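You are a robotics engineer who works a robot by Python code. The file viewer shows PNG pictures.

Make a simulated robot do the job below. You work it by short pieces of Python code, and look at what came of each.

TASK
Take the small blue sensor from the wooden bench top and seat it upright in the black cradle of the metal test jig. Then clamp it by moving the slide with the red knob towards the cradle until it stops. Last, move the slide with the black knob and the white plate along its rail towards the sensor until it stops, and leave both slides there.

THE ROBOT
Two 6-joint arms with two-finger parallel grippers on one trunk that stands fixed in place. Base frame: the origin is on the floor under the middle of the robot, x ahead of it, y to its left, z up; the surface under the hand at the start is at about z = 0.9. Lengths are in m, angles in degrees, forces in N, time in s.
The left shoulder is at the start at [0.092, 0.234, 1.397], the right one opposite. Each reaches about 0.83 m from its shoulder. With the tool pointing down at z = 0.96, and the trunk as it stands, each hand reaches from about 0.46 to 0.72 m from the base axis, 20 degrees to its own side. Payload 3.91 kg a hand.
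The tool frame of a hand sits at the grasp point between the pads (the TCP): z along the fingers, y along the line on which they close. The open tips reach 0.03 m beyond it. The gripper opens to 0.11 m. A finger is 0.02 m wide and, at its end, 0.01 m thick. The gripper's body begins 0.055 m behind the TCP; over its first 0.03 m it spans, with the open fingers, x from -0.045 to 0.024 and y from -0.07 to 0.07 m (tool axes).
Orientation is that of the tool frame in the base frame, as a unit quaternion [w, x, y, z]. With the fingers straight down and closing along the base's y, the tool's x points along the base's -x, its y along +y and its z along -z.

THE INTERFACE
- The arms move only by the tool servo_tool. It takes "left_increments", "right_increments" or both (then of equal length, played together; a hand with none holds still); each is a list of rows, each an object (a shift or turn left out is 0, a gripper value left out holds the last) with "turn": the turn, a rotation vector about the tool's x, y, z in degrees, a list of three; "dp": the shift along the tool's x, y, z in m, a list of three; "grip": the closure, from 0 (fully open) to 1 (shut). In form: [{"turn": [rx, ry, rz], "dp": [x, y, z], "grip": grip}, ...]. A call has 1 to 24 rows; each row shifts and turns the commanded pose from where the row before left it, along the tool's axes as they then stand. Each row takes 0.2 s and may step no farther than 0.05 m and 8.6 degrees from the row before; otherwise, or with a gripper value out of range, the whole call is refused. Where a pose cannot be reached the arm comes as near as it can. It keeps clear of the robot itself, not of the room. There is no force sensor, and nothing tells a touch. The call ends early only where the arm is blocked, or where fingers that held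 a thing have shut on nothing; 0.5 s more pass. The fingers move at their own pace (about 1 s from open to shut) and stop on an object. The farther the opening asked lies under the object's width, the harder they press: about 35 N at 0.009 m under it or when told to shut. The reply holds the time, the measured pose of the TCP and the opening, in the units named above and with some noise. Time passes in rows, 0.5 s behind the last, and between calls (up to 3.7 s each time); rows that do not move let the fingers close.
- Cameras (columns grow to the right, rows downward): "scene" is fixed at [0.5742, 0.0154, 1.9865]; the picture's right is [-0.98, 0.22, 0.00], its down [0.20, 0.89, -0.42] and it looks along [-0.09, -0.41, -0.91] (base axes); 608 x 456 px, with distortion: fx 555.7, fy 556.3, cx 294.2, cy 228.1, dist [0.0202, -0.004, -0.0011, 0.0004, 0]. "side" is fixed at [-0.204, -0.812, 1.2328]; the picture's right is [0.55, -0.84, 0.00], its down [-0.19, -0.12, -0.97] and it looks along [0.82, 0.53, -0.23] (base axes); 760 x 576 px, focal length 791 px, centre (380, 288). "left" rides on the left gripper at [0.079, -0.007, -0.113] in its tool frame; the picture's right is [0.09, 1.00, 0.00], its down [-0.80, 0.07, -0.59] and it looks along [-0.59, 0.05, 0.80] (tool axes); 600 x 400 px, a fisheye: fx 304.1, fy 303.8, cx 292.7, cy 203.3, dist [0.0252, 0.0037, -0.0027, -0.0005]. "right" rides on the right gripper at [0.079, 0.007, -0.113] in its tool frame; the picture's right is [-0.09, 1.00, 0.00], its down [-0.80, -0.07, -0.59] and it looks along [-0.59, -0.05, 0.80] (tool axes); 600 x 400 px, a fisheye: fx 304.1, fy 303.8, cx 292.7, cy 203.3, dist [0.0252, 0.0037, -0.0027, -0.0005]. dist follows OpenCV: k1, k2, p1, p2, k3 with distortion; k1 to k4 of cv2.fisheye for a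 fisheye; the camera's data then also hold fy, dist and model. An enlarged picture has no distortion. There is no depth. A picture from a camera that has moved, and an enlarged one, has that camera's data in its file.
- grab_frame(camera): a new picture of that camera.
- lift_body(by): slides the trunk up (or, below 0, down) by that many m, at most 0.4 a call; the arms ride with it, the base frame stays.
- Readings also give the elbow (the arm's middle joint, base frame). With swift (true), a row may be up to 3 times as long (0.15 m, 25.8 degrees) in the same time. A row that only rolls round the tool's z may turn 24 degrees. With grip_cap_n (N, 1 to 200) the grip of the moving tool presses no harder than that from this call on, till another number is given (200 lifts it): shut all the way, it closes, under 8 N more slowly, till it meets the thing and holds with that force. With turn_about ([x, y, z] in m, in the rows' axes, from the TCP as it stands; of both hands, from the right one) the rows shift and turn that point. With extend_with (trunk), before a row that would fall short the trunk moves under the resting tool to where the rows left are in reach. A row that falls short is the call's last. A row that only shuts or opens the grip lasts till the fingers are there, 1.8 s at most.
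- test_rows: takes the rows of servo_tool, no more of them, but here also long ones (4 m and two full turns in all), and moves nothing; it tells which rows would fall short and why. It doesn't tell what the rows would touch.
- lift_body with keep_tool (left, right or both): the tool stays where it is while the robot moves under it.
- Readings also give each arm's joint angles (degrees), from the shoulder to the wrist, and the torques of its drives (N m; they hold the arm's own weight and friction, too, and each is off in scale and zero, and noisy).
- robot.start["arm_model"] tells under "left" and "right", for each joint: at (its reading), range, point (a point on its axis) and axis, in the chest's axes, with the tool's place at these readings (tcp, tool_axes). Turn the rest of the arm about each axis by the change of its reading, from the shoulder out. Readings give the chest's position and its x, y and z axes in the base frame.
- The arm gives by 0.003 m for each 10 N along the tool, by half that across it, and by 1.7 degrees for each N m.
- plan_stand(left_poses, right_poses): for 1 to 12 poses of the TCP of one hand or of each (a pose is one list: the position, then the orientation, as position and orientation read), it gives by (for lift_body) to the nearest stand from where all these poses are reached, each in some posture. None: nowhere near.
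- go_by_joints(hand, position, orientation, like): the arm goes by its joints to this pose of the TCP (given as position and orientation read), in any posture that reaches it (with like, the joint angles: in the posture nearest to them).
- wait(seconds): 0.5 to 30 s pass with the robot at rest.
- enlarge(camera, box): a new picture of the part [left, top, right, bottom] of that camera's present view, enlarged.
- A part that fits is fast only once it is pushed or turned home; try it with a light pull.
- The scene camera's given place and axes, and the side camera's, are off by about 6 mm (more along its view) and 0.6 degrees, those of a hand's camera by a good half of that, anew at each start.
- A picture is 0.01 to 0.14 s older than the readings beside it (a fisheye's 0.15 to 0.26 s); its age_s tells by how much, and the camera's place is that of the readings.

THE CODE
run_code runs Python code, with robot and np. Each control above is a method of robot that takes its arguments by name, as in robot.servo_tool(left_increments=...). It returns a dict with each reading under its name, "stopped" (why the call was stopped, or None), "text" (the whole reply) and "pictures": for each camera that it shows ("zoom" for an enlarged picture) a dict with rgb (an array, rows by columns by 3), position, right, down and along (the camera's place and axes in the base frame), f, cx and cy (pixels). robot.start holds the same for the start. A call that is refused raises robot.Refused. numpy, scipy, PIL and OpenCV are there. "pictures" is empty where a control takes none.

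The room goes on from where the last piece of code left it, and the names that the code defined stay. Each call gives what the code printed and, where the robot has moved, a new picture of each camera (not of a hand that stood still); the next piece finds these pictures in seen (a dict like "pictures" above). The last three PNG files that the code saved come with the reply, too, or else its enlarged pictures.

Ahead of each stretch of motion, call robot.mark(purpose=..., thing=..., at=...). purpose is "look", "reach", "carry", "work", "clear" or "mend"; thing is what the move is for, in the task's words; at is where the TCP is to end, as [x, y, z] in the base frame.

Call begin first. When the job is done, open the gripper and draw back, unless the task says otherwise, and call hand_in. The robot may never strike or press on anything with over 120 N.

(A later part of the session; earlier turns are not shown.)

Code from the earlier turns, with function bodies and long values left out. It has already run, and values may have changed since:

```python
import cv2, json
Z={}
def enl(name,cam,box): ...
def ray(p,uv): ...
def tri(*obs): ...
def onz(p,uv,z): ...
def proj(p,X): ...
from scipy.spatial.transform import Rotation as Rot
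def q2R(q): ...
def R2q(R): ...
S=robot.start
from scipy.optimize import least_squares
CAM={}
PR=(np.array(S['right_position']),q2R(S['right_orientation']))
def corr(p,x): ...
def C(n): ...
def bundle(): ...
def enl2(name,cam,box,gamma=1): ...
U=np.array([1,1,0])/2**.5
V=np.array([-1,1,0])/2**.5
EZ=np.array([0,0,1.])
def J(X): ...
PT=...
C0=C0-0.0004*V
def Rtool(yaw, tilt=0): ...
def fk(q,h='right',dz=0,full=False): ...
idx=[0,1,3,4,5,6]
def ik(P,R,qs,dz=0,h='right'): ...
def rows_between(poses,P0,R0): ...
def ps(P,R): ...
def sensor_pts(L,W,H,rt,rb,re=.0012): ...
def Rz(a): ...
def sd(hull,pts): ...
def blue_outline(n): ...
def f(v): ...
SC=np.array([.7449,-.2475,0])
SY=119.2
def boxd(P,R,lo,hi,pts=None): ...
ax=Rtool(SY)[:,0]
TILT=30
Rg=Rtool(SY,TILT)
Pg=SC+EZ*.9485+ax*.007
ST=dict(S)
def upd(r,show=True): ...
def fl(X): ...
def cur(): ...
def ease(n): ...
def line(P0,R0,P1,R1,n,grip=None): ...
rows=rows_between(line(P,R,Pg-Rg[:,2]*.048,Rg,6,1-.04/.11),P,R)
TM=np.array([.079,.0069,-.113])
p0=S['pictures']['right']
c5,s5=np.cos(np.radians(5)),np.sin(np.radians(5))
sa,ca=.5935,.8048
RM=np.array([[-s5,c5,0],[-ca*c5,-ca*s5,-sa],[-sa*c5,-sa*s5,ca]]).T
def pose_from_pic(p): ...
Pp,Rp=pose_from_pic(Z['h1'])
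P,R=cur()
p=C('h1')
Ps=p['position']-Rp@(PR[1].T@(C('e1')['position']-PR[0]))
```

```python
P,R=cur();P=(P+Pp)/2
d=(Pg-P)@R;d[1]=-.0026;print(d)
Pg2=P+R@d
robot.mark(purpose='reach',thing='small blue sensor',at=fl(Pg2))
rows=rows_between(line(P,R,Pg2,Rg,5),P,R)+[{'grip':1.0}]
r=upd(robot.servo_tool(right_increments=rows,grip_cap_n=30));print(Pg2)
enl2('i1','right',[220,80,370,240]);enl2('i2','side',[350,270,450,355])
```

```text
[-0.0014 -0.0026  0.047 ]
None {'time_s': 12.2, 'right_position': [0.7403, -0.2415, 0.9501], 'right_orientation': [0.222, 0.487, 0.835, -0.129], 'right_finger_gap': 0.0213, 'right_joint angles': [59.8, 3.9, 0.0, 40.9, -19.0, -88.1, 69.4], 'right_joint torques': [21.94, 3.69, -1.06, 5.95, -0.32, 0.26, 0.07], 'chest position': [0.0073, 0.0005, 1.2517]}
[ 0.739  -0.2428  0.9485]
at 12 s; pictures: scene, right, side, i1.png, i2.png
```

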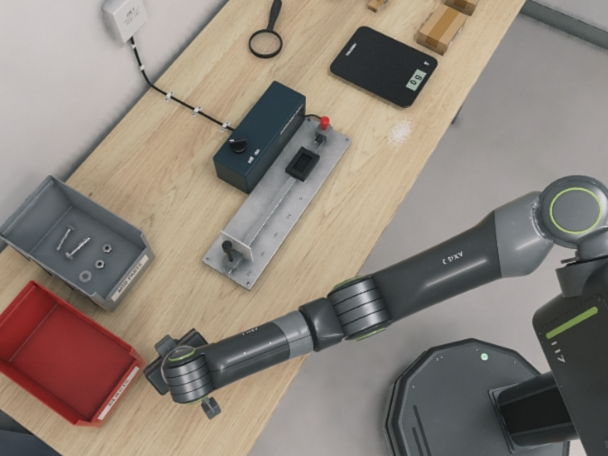

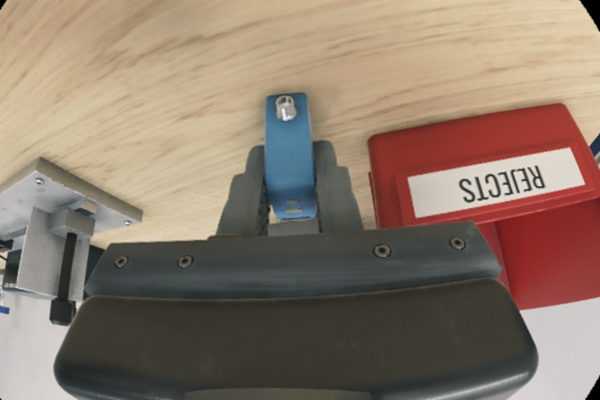

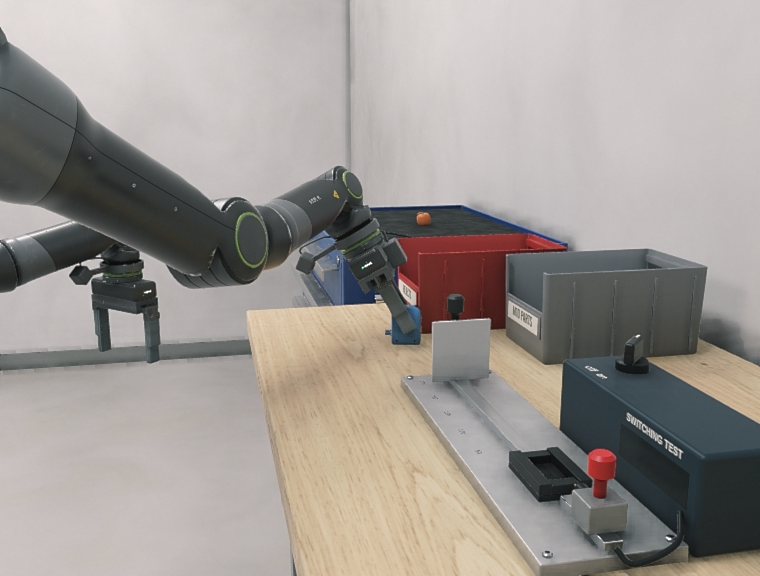

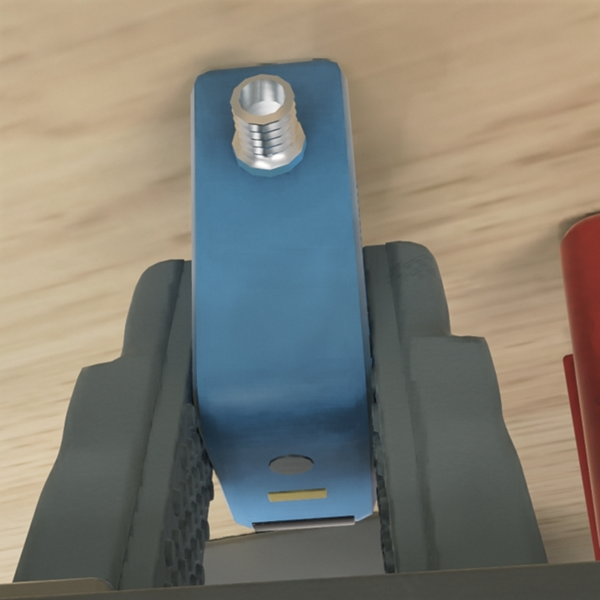

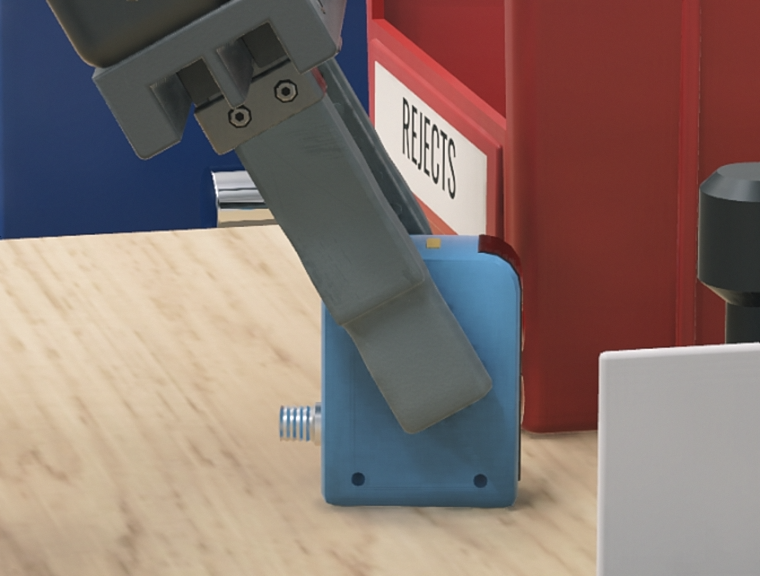

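```python
P,R=cur();Pp,Rp=pose_from_pic(Z['i1']);print(P,Pp)
Pgr=(P+Pp+Pg2)/3;Rgr=Rp
HG=Pgr[2]-.9003;XG=(Pgr-SC)@ax;print(HG,XG)
Rc=Rtool(225,TILT);Pseat=C0-U*XG+EZ*(.9187+HG)
Ph=Pseat+EZ*.022
robot.mark(purpose='carry',thing='small blue sensor',at=fl(Pseat))
r=upd(robot.lift_body(by=.11))
P,R=cur()
def bez(cp,s):
    cp=[np.array(c) for c in cp]
    while len(cp)>1:cp=[a+(b-a)*s for a,b in zip(cp,cp[1:])]
    return cp[0]
cp=[P,P-U*.10+V*.05+EZ*.045,Ph+U*.06+V*.03+EZ*.14,Ph]
path=[(bez(cp,s),Rtool(SY+(225-SY)*min(1,s/.95),TILT)) for s in ease(20)]
q=np.array(ST['right_joint angles'])
for p_,R_ in path:
    q,e=ik(p_,R_,q,-.03);print(J(p_),q.round(0),round(e,4))
rows=rows_between(path,P,R)
print(max(np.linalg.norm(a['dp']) for a in rows),max(np.linalg.norm(a['turn']) for a in rows))
t=robot.test_rows(right_increments=rows)['text'];print(t)
```

```text
[ 0.7403 -0.2415  0.9501] [ 0.7397 -0.2424  0.9511]
0.04961634158589867 0.0071536240632257015
None {'time_s': 14.1, 'right_position': [0.7407, -0.243, 1.0589], 'right_orientation': [0.222, 0.486, 0.835, -0.129], 'right_finger_gap': 0.0213, 'right_joint angles': [59.6, 3.9, 0.0, 41.2, -19.1, -88.2, 69.4], 'right_joint torques': [22.66, 3.69, -1.21, 6.55, -0.32, 0.08, -0.03], 'chest position': [0.0074, -0.0002, 1.3617]}
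[0.4737 0.0164 1.0615] [ 59.   4.   0.  42. -19. -88.  67.] 0.0
[0.4641 0.0201 1.0651] [ 55.   4.   0.  50. -18. -90.  62.] 0.0
[0.4503 0.0243 1.0697] [ 51.   5.   0.  59. -17. -93.  57.] 0.0
[0.4317 0.0287 1.0748] [ 47.   6.   0.  68. -15. -95.  50.] 0.0
[0.4078 0.0328 1.0803] [ 43.   8.   0.  77. -12. -98.  43.] 0.0
[0.3784 0.0361 1.0856] [  38.   12.    0.   86.   -6. -100.   37.] 0.0
[0.344  0.0383 1.0901] [  34.   17.    0.   94.    2. -101.   31.] 0.0
[0.3054 0.0391 1.0934] [  29.   24.    0.  100.   12. -101.   27.] 0.0
[0.264  0.0386 1.0949] [ 24.  33.   0. 105.  25. -98.  24.] 0.0
[0.2213 0.0368 1.094 ] [ 17.  43.   0. 108.  38. -91.  20.] 0.0
[0.1792 0.0338 1.0904] [ 10.  54.   0. 108.  50. -81.  15.] 0.0
[0.1394 0.0298 1.0839] [  3.  63.   0. 106.  62. -70.   5.] 0.0
[0.1035 0.0253 1.0747] [ -3.  70.   0. 102.  74. -61.  -8.] 0.0
[0.0726 0.0205 1.0632] [ -8.  73.   0.  97.  84. -56. -24.] 0.0
[0.0473 0.0158 1.05  ] [-10.  74.   0.  91.  92. -56. -39.] 0.0
[0.0276 0.0114 1.0359] [-10.  73.   0.  86.  97. -59. -52.] 0.0
[0.0131 0.0075 1.0219] [ -8.  71.   0.  80.  99. -62. -62.] 0.0
[0.0031 0.0043 1.009 ] [ -7.  69.   0.  76. 100. -66. -69.] 0.0
[-0.0034  0.0017  0.9982] [ -6.  68.   0.  73.  99. -66. -71.] 0.0
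[-0.0072  0.      0.9903] [ -5.  67.   0.  71.  99. -66. -73.] 0.0
0.042742522864814426 7.768177095199794
every row is in reach
at 14 s; pictures: scene, right, left, side
```

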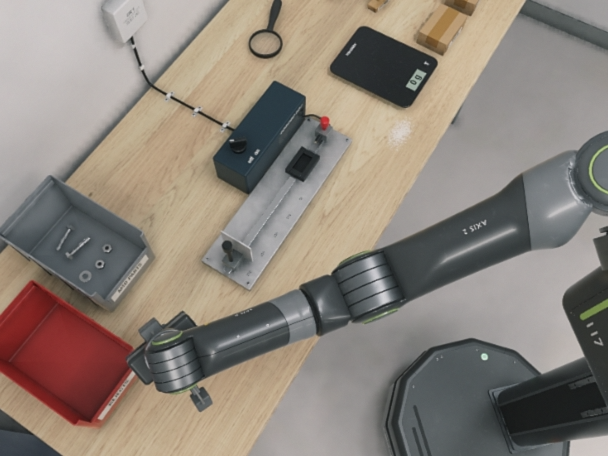

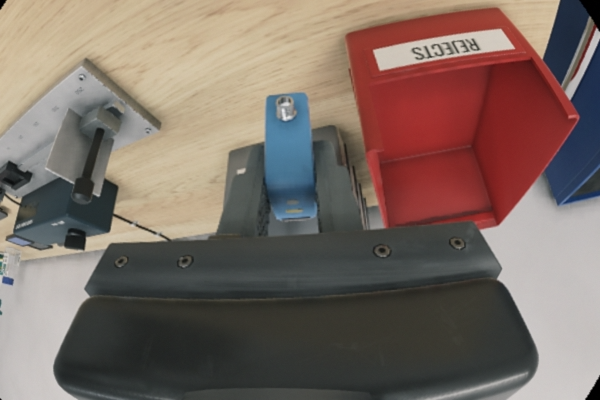

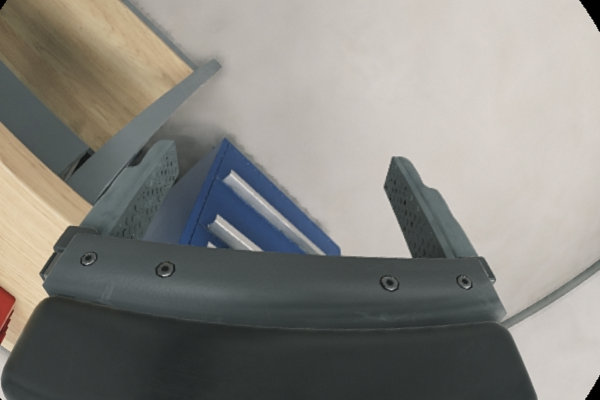

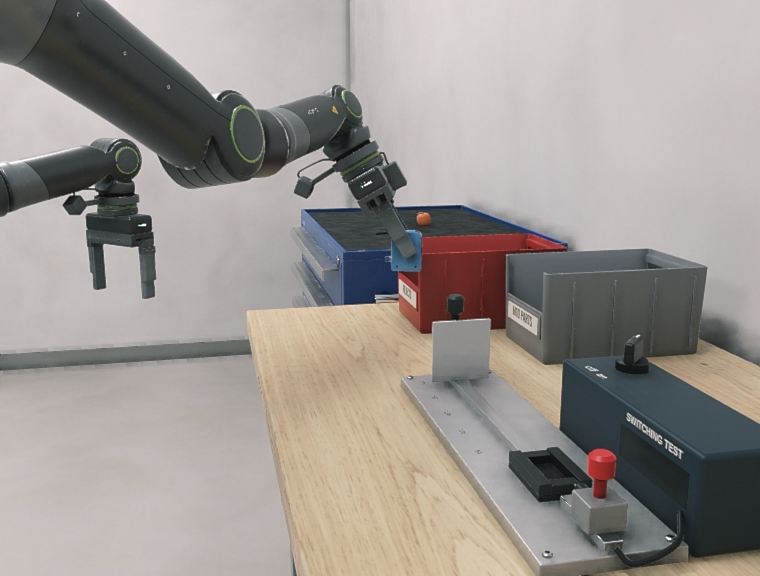

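```python
r=upd(robot.servo_tool(right_increments=rows));print(Ph,R2q(Rc))
enl2('j1','right',[200,20,380,200],.7);enl2('j2','side',[470,370,640,520],.7);enl2('j3','scene',[265,125,345,195],.6)
print(pose_from_pic(Z['j1']))
```

```text
None {'time_s': 19.2, 'right_position': [0.4017, -0.5928, 0.9913], 'right_orientation': [0.24, -0.365, 0.895, 0.095], 'right_finger_gap': 0.0213, 'right_joint angles': [-8.9, 68.4, 0.0, 75.9, 99.8, -63.2, -70.3], 'right_joint torques': [5.47, 16.16, -1.1, 2.41, 0.47, 0.07, 0.02], 'chest position': [0.0056, -0.0021, 1.3627]}
[ 0.406  -0.5968  0.9903] [0.2391176183943345, -0.36964381061438606, 0.8923991008325228, 0.0990457605412876]
(array([ 0.4025, -0.5907,  0.9933]), array([[-0.6193, -0.6985,  0.3586],
       [-0.6076,  0.7156,  0.3445],
       [-0.4973, -0.0045, -0.8676]]))
at 19 s; pictures: scene, right, side, j1.png, j2.png, j3.png
```

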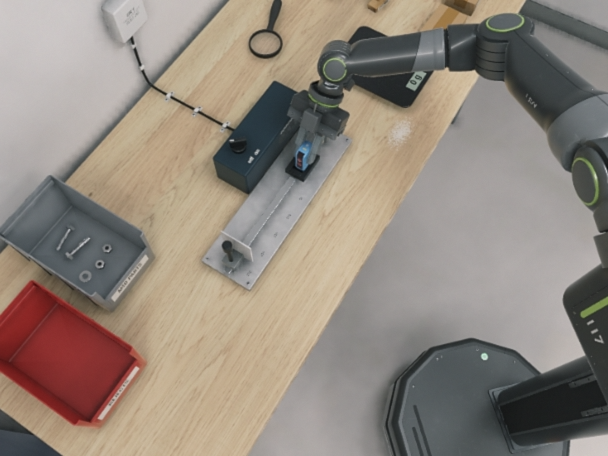

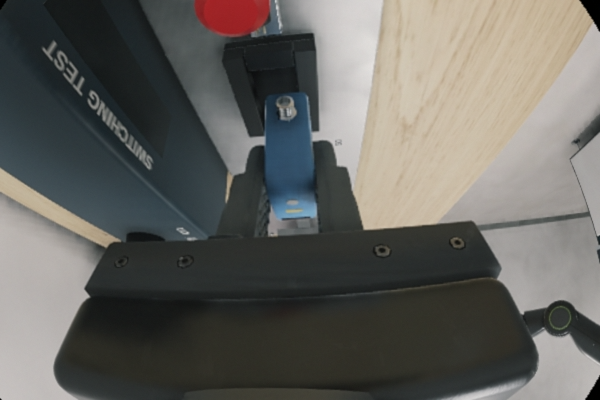

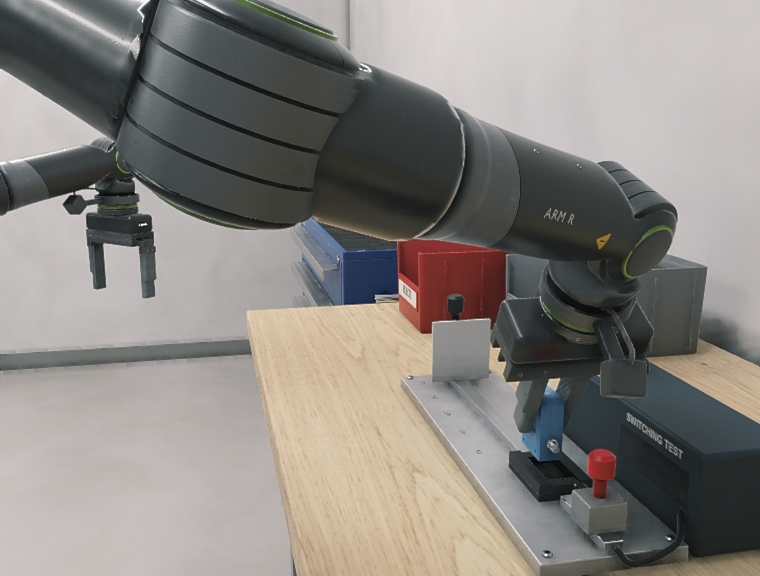

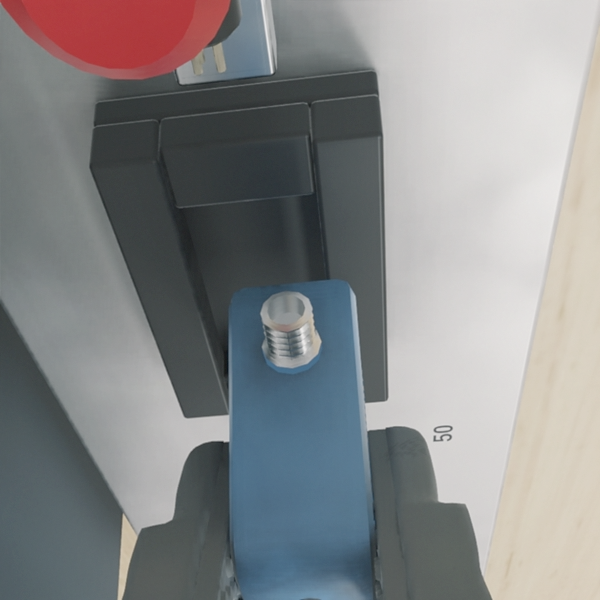

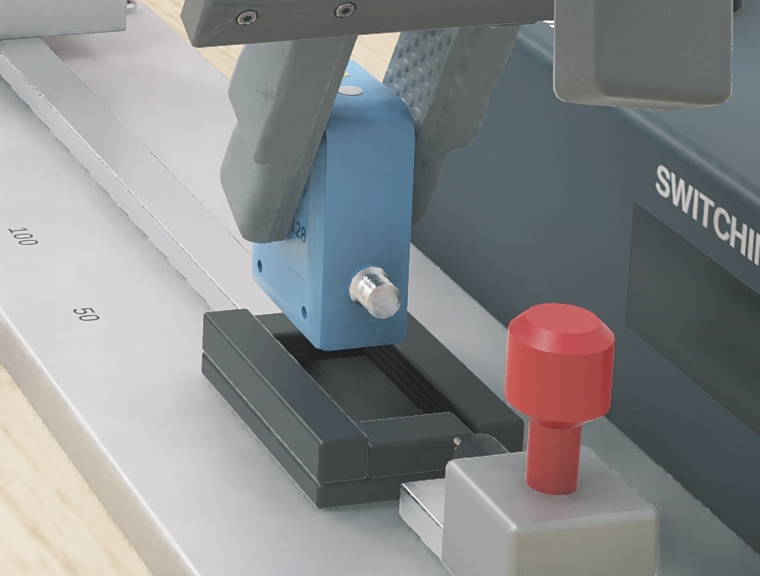

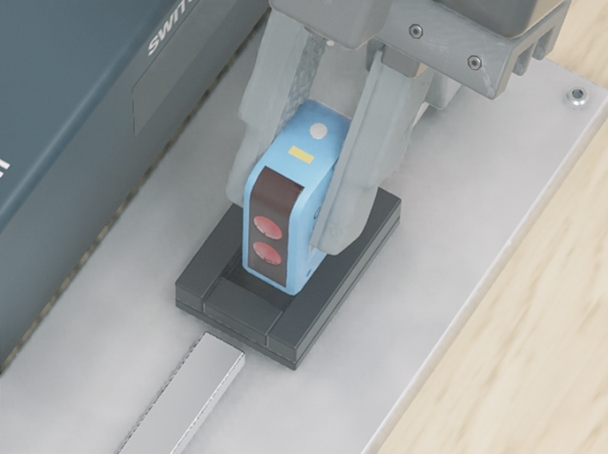

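```python
Rs0=Rz(SY-180);O0=SC+EZ*.9003
M={k:(PT['sens '+k]-O0)@Rs0 for k in('dot','yel','conn')}
for k in M:M[k][1]=0
def onplane(p,uv,X0,n):
    o,d=ray(p,uv);return o+d*((X0-o)@n)/(d@n)
for k,uv in(('hb',(268,419)),('hf',(417,422))):
    M[k]=(onplane(C('a2'),uv,O0-Rs0[:,1]*.0108,Rs0[:,1])-O0)@Rs0*np.array([1,-1,1])
print(M)
print('dot',J(tri((C('j2'),(350,90)),(C('j3'),(318.5,130.5)))[0]))
# hand camera located on the cradle
def Jinv(u,v,z):return C0+U*u+V*v+EZ*z
crob=[(PT['cr1'],(383,137)),(PT['cr2'],(90,166)),(PT['cr3'],(184,418)),(PT['cr4'],(388,401)),(PT['l50'],(443,433)),(PT['cr5'],(316,143)),(PT['cr6'],(158,160))]
s=least_squares(lambda x:np.r_[np.concatenate([proj(corr(C('j1'),x),X)[0]-uv for X,uv in crob])/1.5,x[:3]/.002,x[3:]/.004],np.zeros(6),x_scale=.001);print(s.x,s.fun.round(1));pj=corr(C('j1'),s.x)
ob=[(C('j2'),'dot',(350,90)),(C('j3'),'dot',(318.5,130.5)),(C('j3'),'yel',(301,154.5)),(C('j2'),'conn',(385,301)),(C('j2'),'hf',(259.5,266)),(C('j2'),'hb',(304,312)),(pj,'conn',(287,311))]
def fitS(ob):
    def f(x):
        Rr=Rz(45)@Rot.from_rotvec(x[3:]).as_matrix();O=Jinv(*x[:3])
        return np.concatenate([proj(p,O+Rr@M[k])[0]-uv for p,k,uv in ob])
    s=least_squares(f,[0,0,.94,0,0,0],x_scale=.001);print(s.x[:3],np.degrees(s.x[3:]),s.fun.round(1));return s.x
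x=fitS(ob)
print('cradle centre',J(np.mean([PT['cr%d'%i] for i in range(1,9)],0)),'tcp',J(cur()[0]),J(pose_from_pic(Z['j1'])[0]))
```

```text
{'dot': array([-0.008,  0.   ,  0.054]), 'yel': array([0.0025, 0.    , 0.0538]), 'conn': array([-0.0303,  0.    ,  0.0135]), 'hb': array([-0.0131,  0.0108,  0.0047]), 'hf': array([0.0129, 0.0108, 0.0046])}
dot [-0.0048  0.007   0.9964]
[-0.0008 -0.0029  0.0012  0.0015 -0.0013 -0.001 ] [ 0.2 -0.8  1.2  0.6 -0.1 -0.4 -0.2 -0.2 -0.4  0.4 -0.   0.1 -1.1  0.1
 -0.4 -1.4  0.6  0.4 -0.3 -0.3]
[0.0031 0.007  0.9424] [0.0461 0.0756 0.0489] [ 0.9 -0.1  0.3  0.2  0.5  0.3  0.4  1.2 -0.3  0.1  1.   0.3  0.9  1.4]
cradle centre [-0.0001 -0.0001  0.9282] tcp [-0.0074  0.0059  0.9913] [-0.0053  0.0069  0.9933]
at 19 s; pictures: none, as the robot has not moved
```

```python
def Rmean(*Rs):return Rot.from_matrix(np.array(Rs)).mean().as_matrix()
Rn=Rmean(cur()[1],pose_from_pic(Z['j1'])[1])
def shift(du,dv,dz,n,R=None,grip=None):
    R=Rn if R is None else R
    return rows_between(line(np.zeros(3),R,U*du+V*dv+EZ*dz,R,n,grip),np.zeros(3),R)
r=upd(robot.servo_tool(right_increments=shift(-.0031,-.0071,-.011,3)))
enl2('k1','right',[200,20,380,200],.7);enl2('k2','side',[470,370,640,520],.7);enl2('k3','scene',[265,125,345,195],.6)
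def track(a,b,uv,w=14,s=80,guess=(0,0)):
    A_=cv2.cvtColor(Z[a]['rgb'],cv2.COLOR_RGB2BGR);B_=cv2.cvtColor(Z[b]['rgb'],cv2.COLOR_RGB2BGR)
    T=cv2.getRectSubPix(A_,(2*w+1,2*w+1),tuple(map(float,uv)));c=(float(uv[0]+guess[0]),float(uv[1]+guess[1]))
    W=cv2.getRectSubPix(B_,(2*(w+s)+1,)*2,c)
    m=cv2.matchTemplate(W,T,cv2.TM_CCOEFF_NORMED);_,sc,_,l=cv2.minMaxLoc(m)
    return (c[0]+l[0]-s,c[1]+l[1]-s),sc
FE=[('2','dot',(350,90)),('3','dot',(318.5,130.5)),('3','yel',(301,154.5)),('2','conn',(385,301)),('2','hf',(259.5,266)),('2','hb',(304,312))]
def refit(pre):
    ob=[]
    for c,k,uv in FE:
        uv2,sc=track('j'+c,pre+c,uv,w=20 if k=='conn' else 14,s=130);print(c,k,uv2,round(sc,2))
        if sc>.75:ob.append((C(pre+c),k,uv2))
    return fitS(ob)
x=refit('k')
```

```text
None {'time_s': 20.2, 'right_position': [0.4044, -0.5994, 0.9811], 'right_orientation': [0.24, -0.365, 0.895, 0.095], 'right_finger_gap': 0.0213, 'right_joint angles': [-6.7, 66.4, 0.0, 72.0, 98.6, -64.8, -72.9], 'right_joint torques': [4.77, 16.66, -1.12, 2.66, 0.49, 0.23, 0.03], 'chest position': [0.0058, -0.0021, 1.3627]}
2 dot (389.0, 136.0) 0.94
3 dot (301.5, 130.5) 0.99
3 yel (284.0, 154.5) 0.99
2 conn (423.0, 347.0) 0.93
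2 hf (271.5, 142.0) 0.72
2 hb (341.0, 357.0) 0.84
[-0.0001 -0.0004  0.9321] [0.7575 0.4819 0.6125] [-0.5 -0.9 -0.6 -0.3  0.1 -0.1  0.   0.8  0.   0.2]
at 20 s; pictures: scene, right, side, k1.png, k2.png, k3.png
```

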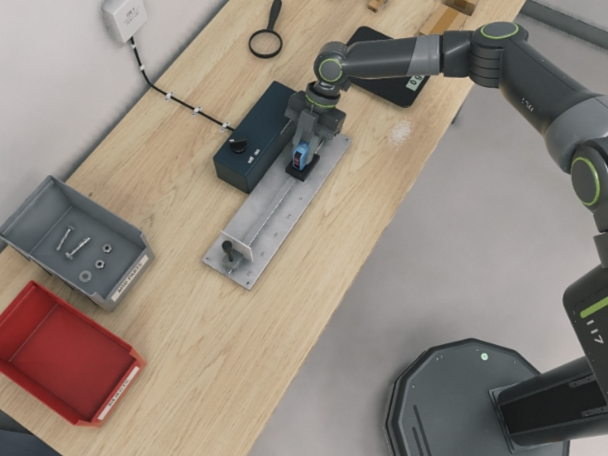

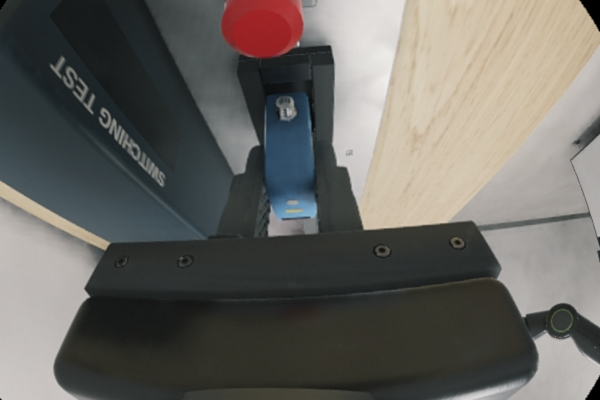

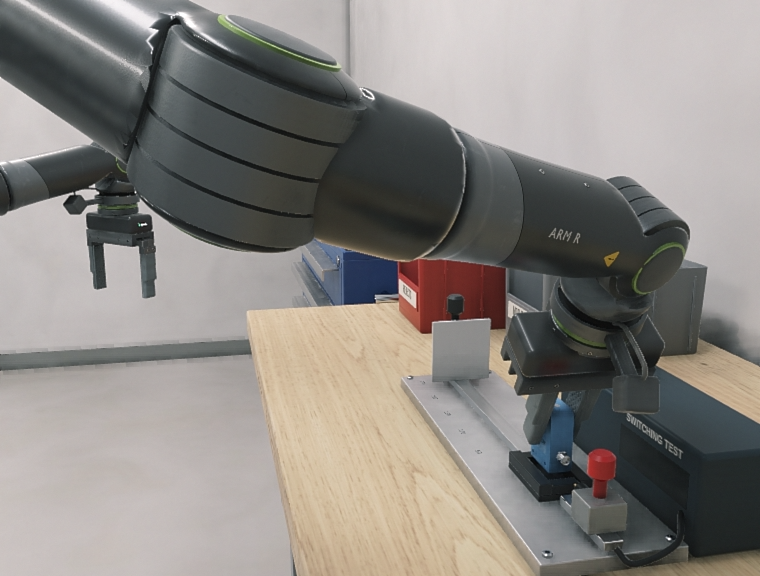

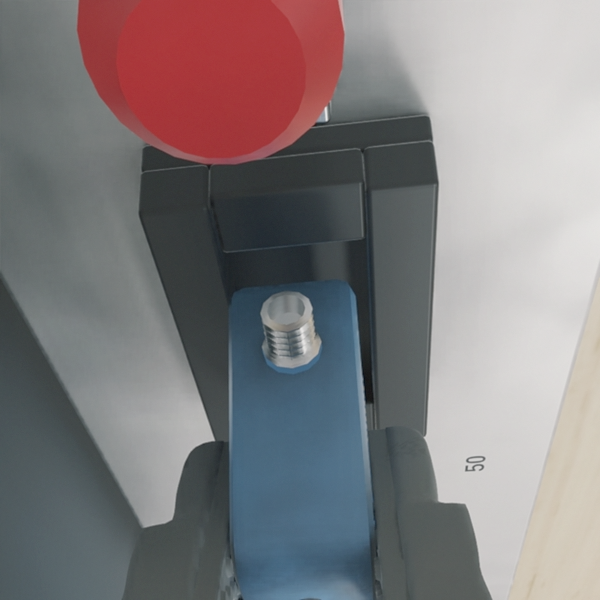

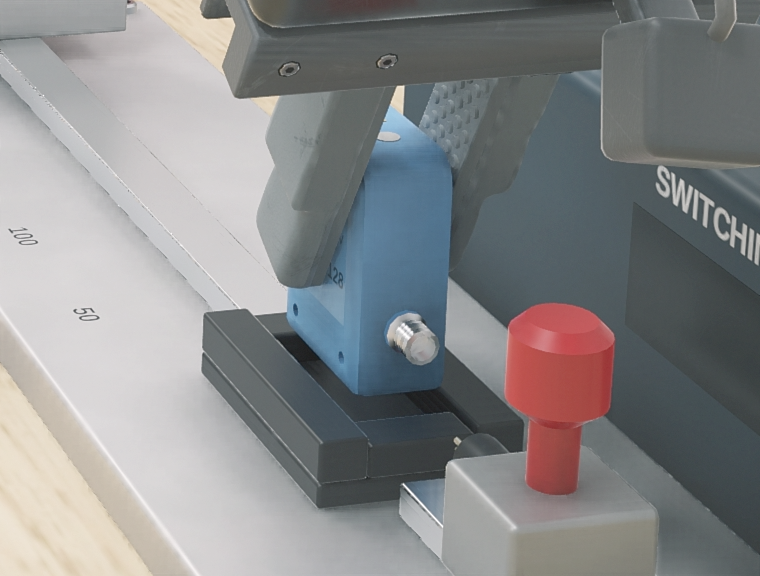

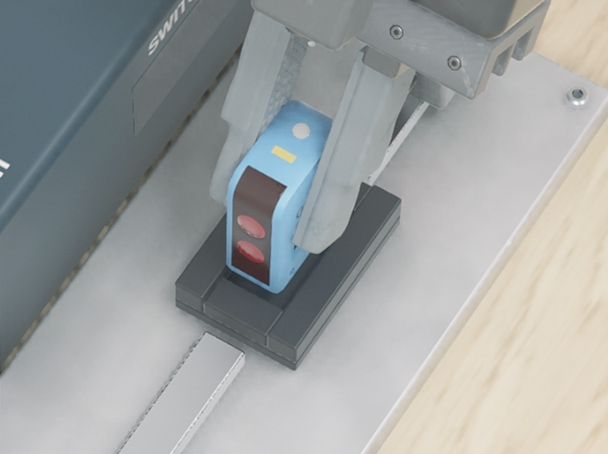

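```python
r=upd(robot.servo_tool(right_increments=shift(0,.0002,-.0148,5)))
enl2('l1','right',[200,20,380,200],.7);enl2('l2','side',[470,370,640,520],.7);enl2('l3','scene',[265,125,345,195],.6)
x=refit('l');print(track('j1','l1',(287,311),w=25,s=30))
```

```text
None {'time_s': 21.3, 'right_position': [0.4054, -0.6002, 0.9798], 'right_orientation': [0.241, -0.371, 0.892, 0.091], 'right_finger_gap': 0.0213, 'right_joint angles': [-5.4, 65.4, 0.0, 70.0, 98.1, -65.4, -75.0], 'right_joint torques': [-1.62, 7.02, -1.13, -0.59, -1.45, -0.03, -0.02], 'chest position': [0.0018, 0.0027, 1.3633]}
2 dot (391.0, 144.0) 0.93
3 dot (302.5, 130.5) 0.99
3 yel (285.0, 154.5) 0.99
2 conn (427.0, 355.0) 0.92
2 hf (272.5, 152.0) 0.72
2 hb (345.0, 365.0) 0.81
[-0.0007 -0.0012  0.9306] [0.0899 0.1636 0.7265] [-0.3 -1.  -0.5 -0.2  0.2 -0.  -0.   0.9  0.1  0.1]
((287.0, 311.0), 0.9526668787002563)
at 21 s; pictures: scene, side, l1.png, l2.png, l3.png
```

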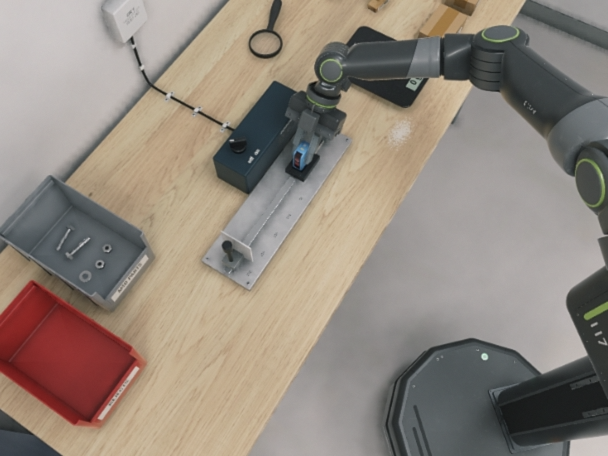

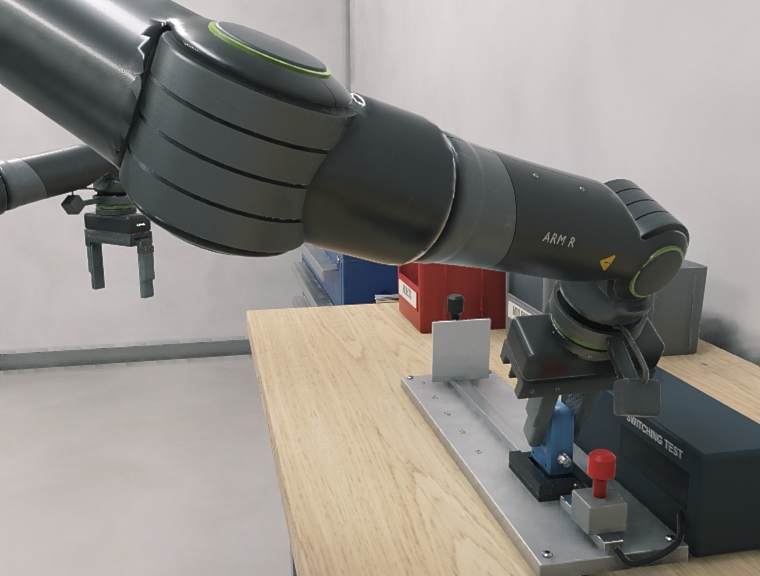

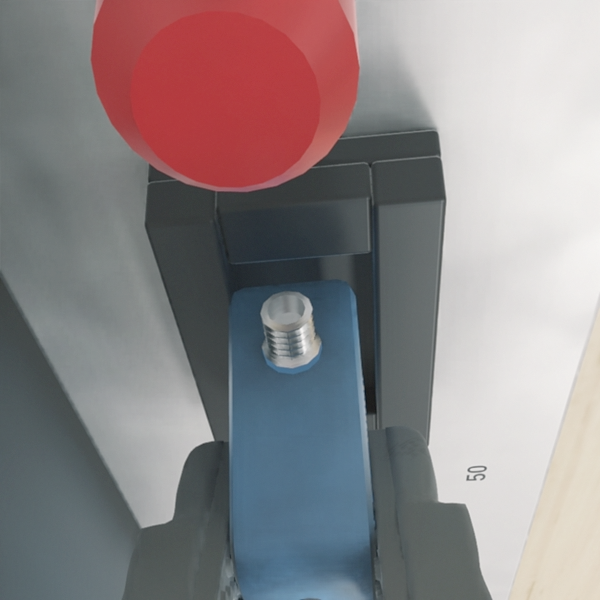

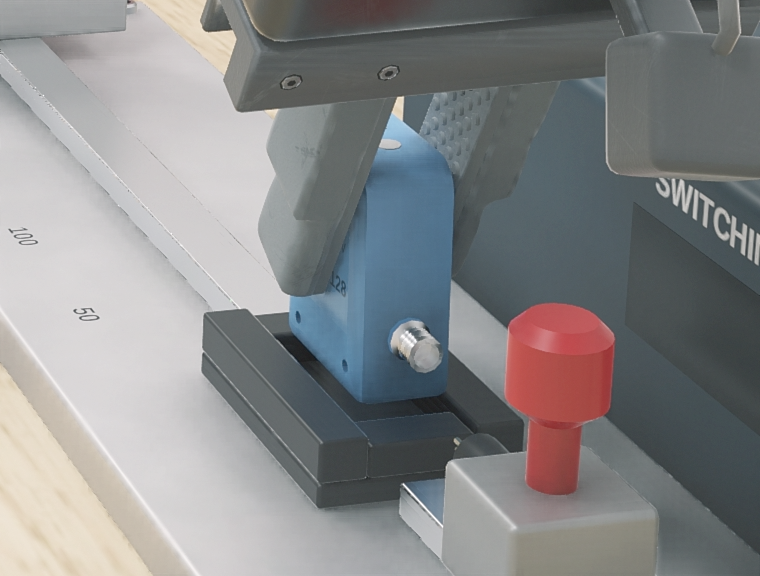

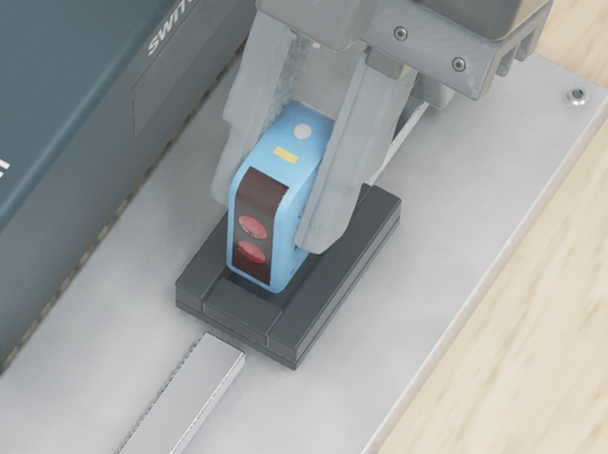

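```python
print(r['text'])
def wrench(q,dt,dz=-.03):
    q=np.array(q,float);P,R=fk(q,dz=dz);Jm=[]
    for i in idx:
        q2=q.copy();q2[i]+=.01;P2,R2=fk(q2,dz=dz)
        Jm.append(np.r_[P2-P,Rot.from_matrix(R2@R.T).as_rotvec()]/np.radians(.01))
    w=np.linalg.solve(np.array(Jm),-np.array(dt)[idx]);B_=np.array([U,V,EZ])
    return B_@w[:3],B_@w[3:]
T0=np.array([4.77, 16.66, -1.12, 2.66, 0.49, 0.23, 0.03])
print(wrench(ST['right_joint angles'],np.array(ST['right_joint torques'])-T0))
enl2('m1','right',[250,70,330,140],.5);enl2('m2','side',[500,435,610,515],.45);enl2('m3','scene',[275,140,330,188],.45)
```

```text
time_s: 21.3
left_position: [0.6394, 0.2354, 0.9649]
left_orientation: [0.0, 0.001, 1.0, 0.0]
left_finger_gap: 0.1099
left_joint angles: [44.3, 8.8, 0.0, 55.8, 10.4, -99.0, 5.6]
left_joint torques: [18.77, 2.09, 0.77, 3.96, 0.04, -0.01, -0.18]
left_elbow: [0.3496, 0.2619, 1.1303]
right_position: [0.4054, -0.6002, 0.9798]
right_orientation: [0.241, -0.371, 0.892, 0.091]
right_finger_gap: 0.0213
right_joint angles: [-5.4, 65.4, 0.0, 70.0, 98.1, -65.4, -75.0]
right_joint torques: [-1.62, 7.02, -1.13, -0.59, -1.45, -0.03, -0.02]
right_elbow: [0.0768, -0.5555, 1.2155]
right joints allow a turn about the tool's z of: [240.0, -90.0]
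trunk travel left (down, up): [-0.857, 0.083]
chest position: [0.0018, 0.0027, 1.3633]
chest axes: [[1.0, -0.0002, -0.0008], [0.0002, 1.0, -0.0015], [0.0008, 0.0015, 1.0]]
(array([-2.773 ,  5.4485, 28.0792]), array([-0.5358,  0.1236, -0.3727]))
at 21 s; pictures: m1.png, m2.png, m3.png
```

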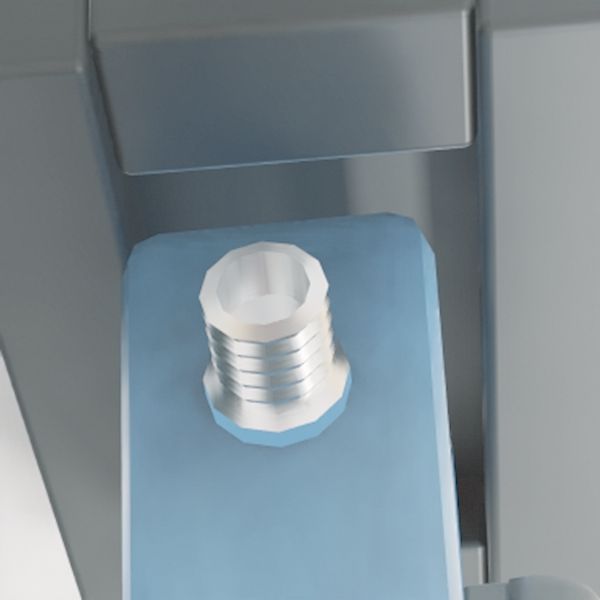

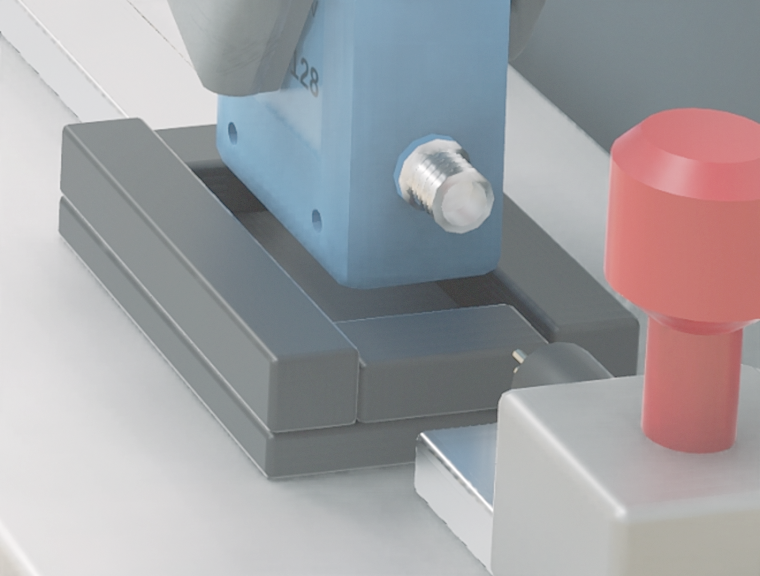

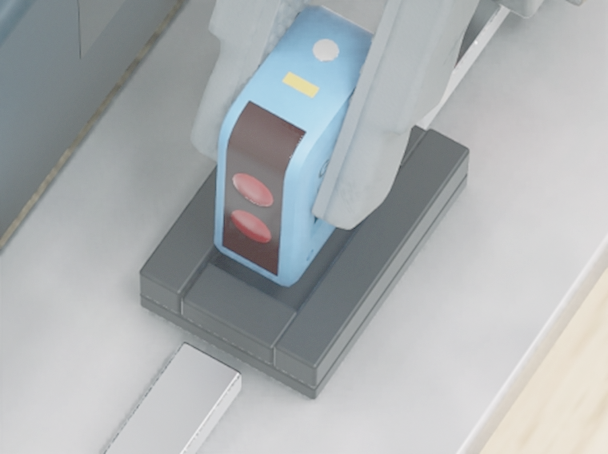

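```python
def loc_cam(n,crob):
    s=least_squares(lambda x:np.r_[np.concatenate([proj(corr(C(n),x),X)[0]-uv for X,uv in crob])/1.5,x[:3]/.002,x[3:]/.004],np.zeros(6),x_scale=.001);print(s.x,s.fun.round(1));return s.x
xl=loc_cam('l1',[(PT['cr1'],(446,200)),(PT['cr2'],(146,226)),(PT['l50'],(477,472.5)),(PT['cr5'],(377,205)),(Jinv(-.0228,-.012,.9262),(229,263))])
pm=corr(C('m1'),xl);pl=corr(C('l1'),xl)
ob=[(C('l2'),'dot',(391,144)),(C('m3'),'dot',(326,49.5)),(C('m3'),'yel',(300.5,84.5)),(C('m2'),'conn',(464,203)),(C('m2'),'hf',(232.5,132.5)),(C('m2'),'hb',(316.5,219)),(pm,'conn',(264,290))]
x=fitS(ob)
Rr=Rz(45)@Rot.from_rotvec(x[3:]).as_matrix();O=Jinv(*x[:3])
sil=[(pm,[(122,300),(122,400),(122,550),(135,243),(165,233),(270,222),(385,212),(412,219),(435,255),(445,400),(457,550)]),
(C('m2'),[(217,110),(217,145),(228,172),(280,226),(335,281),(356,289),(420,282),(480,275),(499,262),(503,200),(508,80)]),
(C('m3'),[(218,150),(216,200),(215,240),(222,254),(250,270),(280,285),(293,285),(315,258),(333,233)])]
def f(v):
    X=sensor_pts(v[0],v[1],v[2],.0075,v[3],.0015)@Rr.T+O+Rr@np.array([v[4],v[5],.0536-v[2]])
    return np.concatenate([sd(proj(p,X),np.array(pts,float))*((O-p['position'])@p['along']/p['f'])*1000 for p,pts in sil])
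s=least_squares(f,[.0415,.0215,.054,.003,0,0],x_scale=.001);print(s.x,s.fun.round(2));SH=s.x
for uv in[(88,68),(108,170),(125,250),(483,30),(484,250),(486,500)]:print(uv,J(onz(pm,uv,.9282)))
for uv in[(122,175),(472,146),(484,545)]:print(uv,J(onz(pm,uv,.9262)))
for uv in[(140,118),(250,235),(357,349),(556,328),(502,272)]:print(uv,J(onz(C('m2'),uv,.9282)))
```

```text
[-0.0002 -0.0007  0.0022 -0.0003 -0.0022  0.0012] [-0.1 -0.2 -0.1 -0.5 -0.6  0.1 -0.4  0.4  0.9  0.2 -0.1 -0.4  1.1 -0.1
 -0.5  0.3]
[-0.     -0.0017  0.9307] [-0.644  -0.0984  0.334 ] [-2.  -1.6 -1.3  0.8 -0.6  0.7 -0.6 -1.6 -0.6 -1.3  1.  -1.2 -0.3 -2.6]
[ 0.0401  0.0215  0.0561  0.0014  0.0003 -0.0002] [ 0.07  0.03 -0.03 -0.28  0.1   0.21  0.16 -0.43  0.36  0.36  0.49 -0.29
 -0.44  0.12  0.1  -0.1  -0.03  0.05  0.07  0.    0.15  0.09 -0.23 -0.03
  0.    0.15  0.31  0.04 -0.65 -0.09 -0.01]
(88, 68) [-0.0337 -0.0125  0.9282]
(108, 170) [-0.0251 -0.0127  0.9282]
(125, 250) [-0.0177 -0.0128  0.9282]
(483, 30) [-0.034   0.0127  0.9282]
(484, 250) [-0.015   0.0125  0.9282]
(486, 500) [0.0137 0.0123 0.9282]
(122, 175) [-0.0226 -0.0122  0.9262]
(472, 146) [-0.0227  0.0119  0.9262]
(484, 545) [0.0227 0.0121 0.9262]
(140, 118) [0.0336 0.0129 0.9282]
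(250, 235) [-0.0021  0.0128  0.9282]
(357, 349) [-0.0338  0.0128  0.9282]
(556, 328) [-0.0339 -0.013   0.9282]
(502, 272) [-0.0185 -0.0133  0.9282]
at 21 s; pictures: none, as the robot has not moved
```

```python
robot.mark(purpose='mend',thing='small blue sensor',at=fl(Jinv(-.008,0,.981)))
rows=rows_between([(EZ*.007,Rn),(EZ*.0135+V*.0003,Rn),(EZ*.0148+V*.0012,Rn)],np.zeros(3),Rn)
r=upd(robot.servo_tool(right_increments=rows))
print(wrench(ST['right_joint angles'],np.array(ST['right_joint torques'])-T0))
enl2('n1','right',[250,70,330,140],.5);enl2('n2','side',[500,435,610,515],.45);enl2('n3','scene',[275,140,330,188],.45)
FM=[('3','dot',(326,49.5)),('3','yel',(300.5,84.5)),('2','conn',(464,203)),('2','hb',(316.5,219))]
xm=x.copy()
def delta(pre):
    obs=[]
    for c,k,uv in FM:
        uv2,sc=track('m'+c,pre+c,uv,w=25,s=110);print(c,k,uv2,round(sc,2))
        if sc>.8:obs.append((C(pre+c),O+Rr@M[k],np.array(uv2)-uv))
    s=least_squares(lambda d:np.concatenate([proj(p,X+U*d[0]+V*d[1]+EZ*d[2])[0]-proj(p,X)[0]-duv for p,X,duv in obs]),np.zeros(3),x_scale=.001)
    print('bottom centre',np.array([.0003,-.0019,.9282])+s.x,s.fun.round(1))
delta('n')
```

```text
None {'time_s': 22.3, 'right_position': [0.4053, -0.601, 0.9806], 'right_orientation': [0.239, -0.369, 0.893, 0.096], 'right_finger_gap': 0.0213, 'right_joint angles': [-6.4, 66.5, 0.0, 71.5, 99.0, -65.3, -73.8], 'right_joint torques': [4.95, 16.96, -1.21, 2.51, 0.58, 0.17, 0.02], 'chest position': [0.0054, -0.0021, 1.3605]}
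(array([ 0.5669,  1.1932, -0.3666]), array([-0.2665,  0.1408, -0.1671]))
3 dot (324.0, 40.5) 0.99
3 yel (298.5, 75.5) 0.99
2 conn (471.0, 192.0) 0.98
2 hb (322.5, 208.0) 0.97
bottom centre [-0.0003 -0.0025  0.9299] [ 1.3  1.5  1.2  1.5  0.7 -0.6  1.3 -0.3]
at 22 s; pictures: scene, side, n1.png, n2.png, n3.png
```

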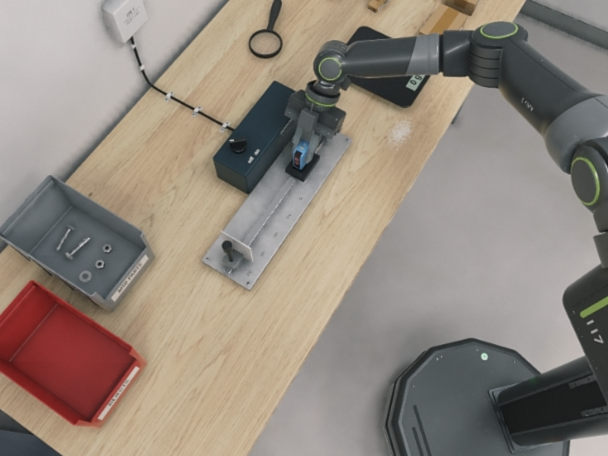

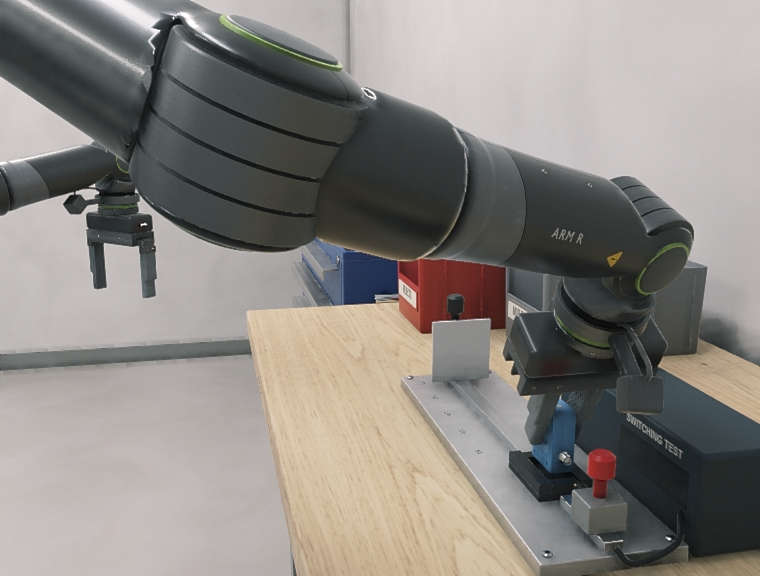

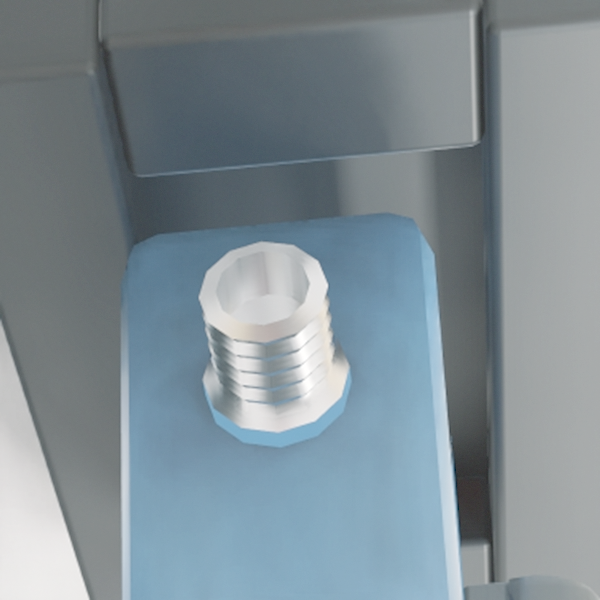

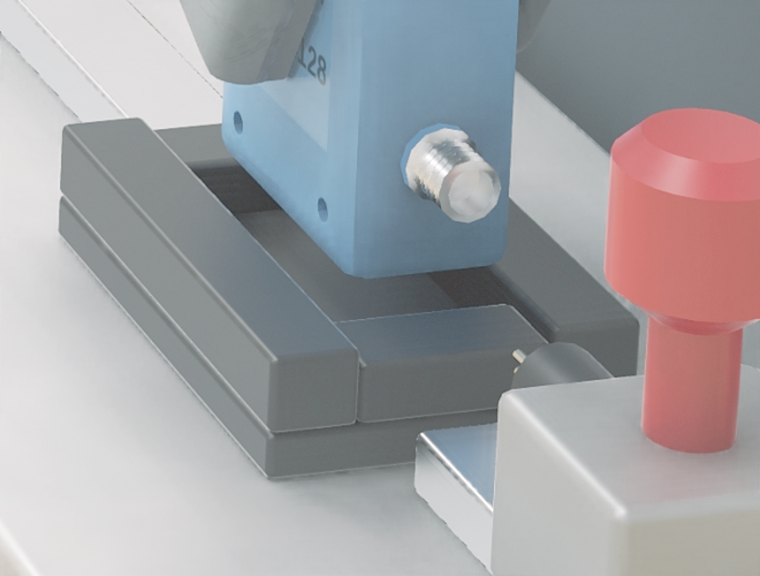

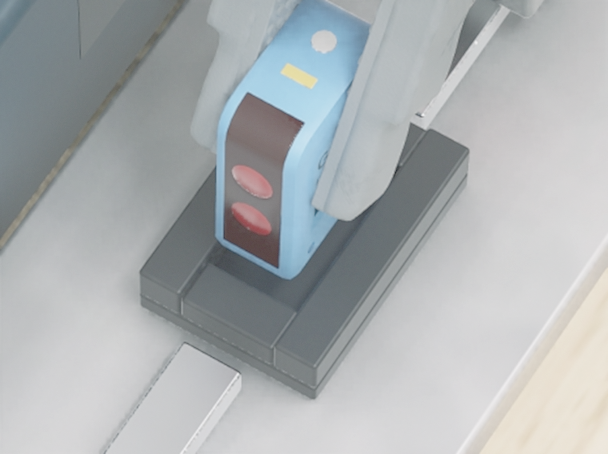

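```python
r=upd(robot.servo_tool(right_increments=shift(.0002,.0025,0,2)))
enl2('o1','right',[250,70,330,140],.5);enl2('o2','side',[500,435,610,515],.45);enl2('o3','scene',[275,140,330,188],.45)
delta('o')
```

```text
None {'time_s': 23.0, 'right_position': [0.4042, -0.5982, 0.9809], 'right_orientation': [0.239, -0.369, 0.893, 0.096], 'right_finger_gap': 0.0213, 'right_joint angles': [-7.0, 66.5, 0.0, 72.2, 99.0, -64.8, -73.5], 'right_joint torques': [5.07, 17.27, -1.16, 2.33, 0.68, 0.16, -0.03], 'chest position': [0.0055, -0.0021, 1.3607]}
3 dot (332.0, 50.5) 0.99
3 yel (307.5, 85.5) 0.99
2 conn (448.0, 196.0) 0.98
2 hb (300.5, 211.0) 0.97
bottom centre [0.0005 0.0001 0.9293] [ 1.3  0.9  0.3  1.   0.5 -0.9  0.8  0.3]
at 23 s; pictures: scene, side, o1.png, o2.png, o3.png
```

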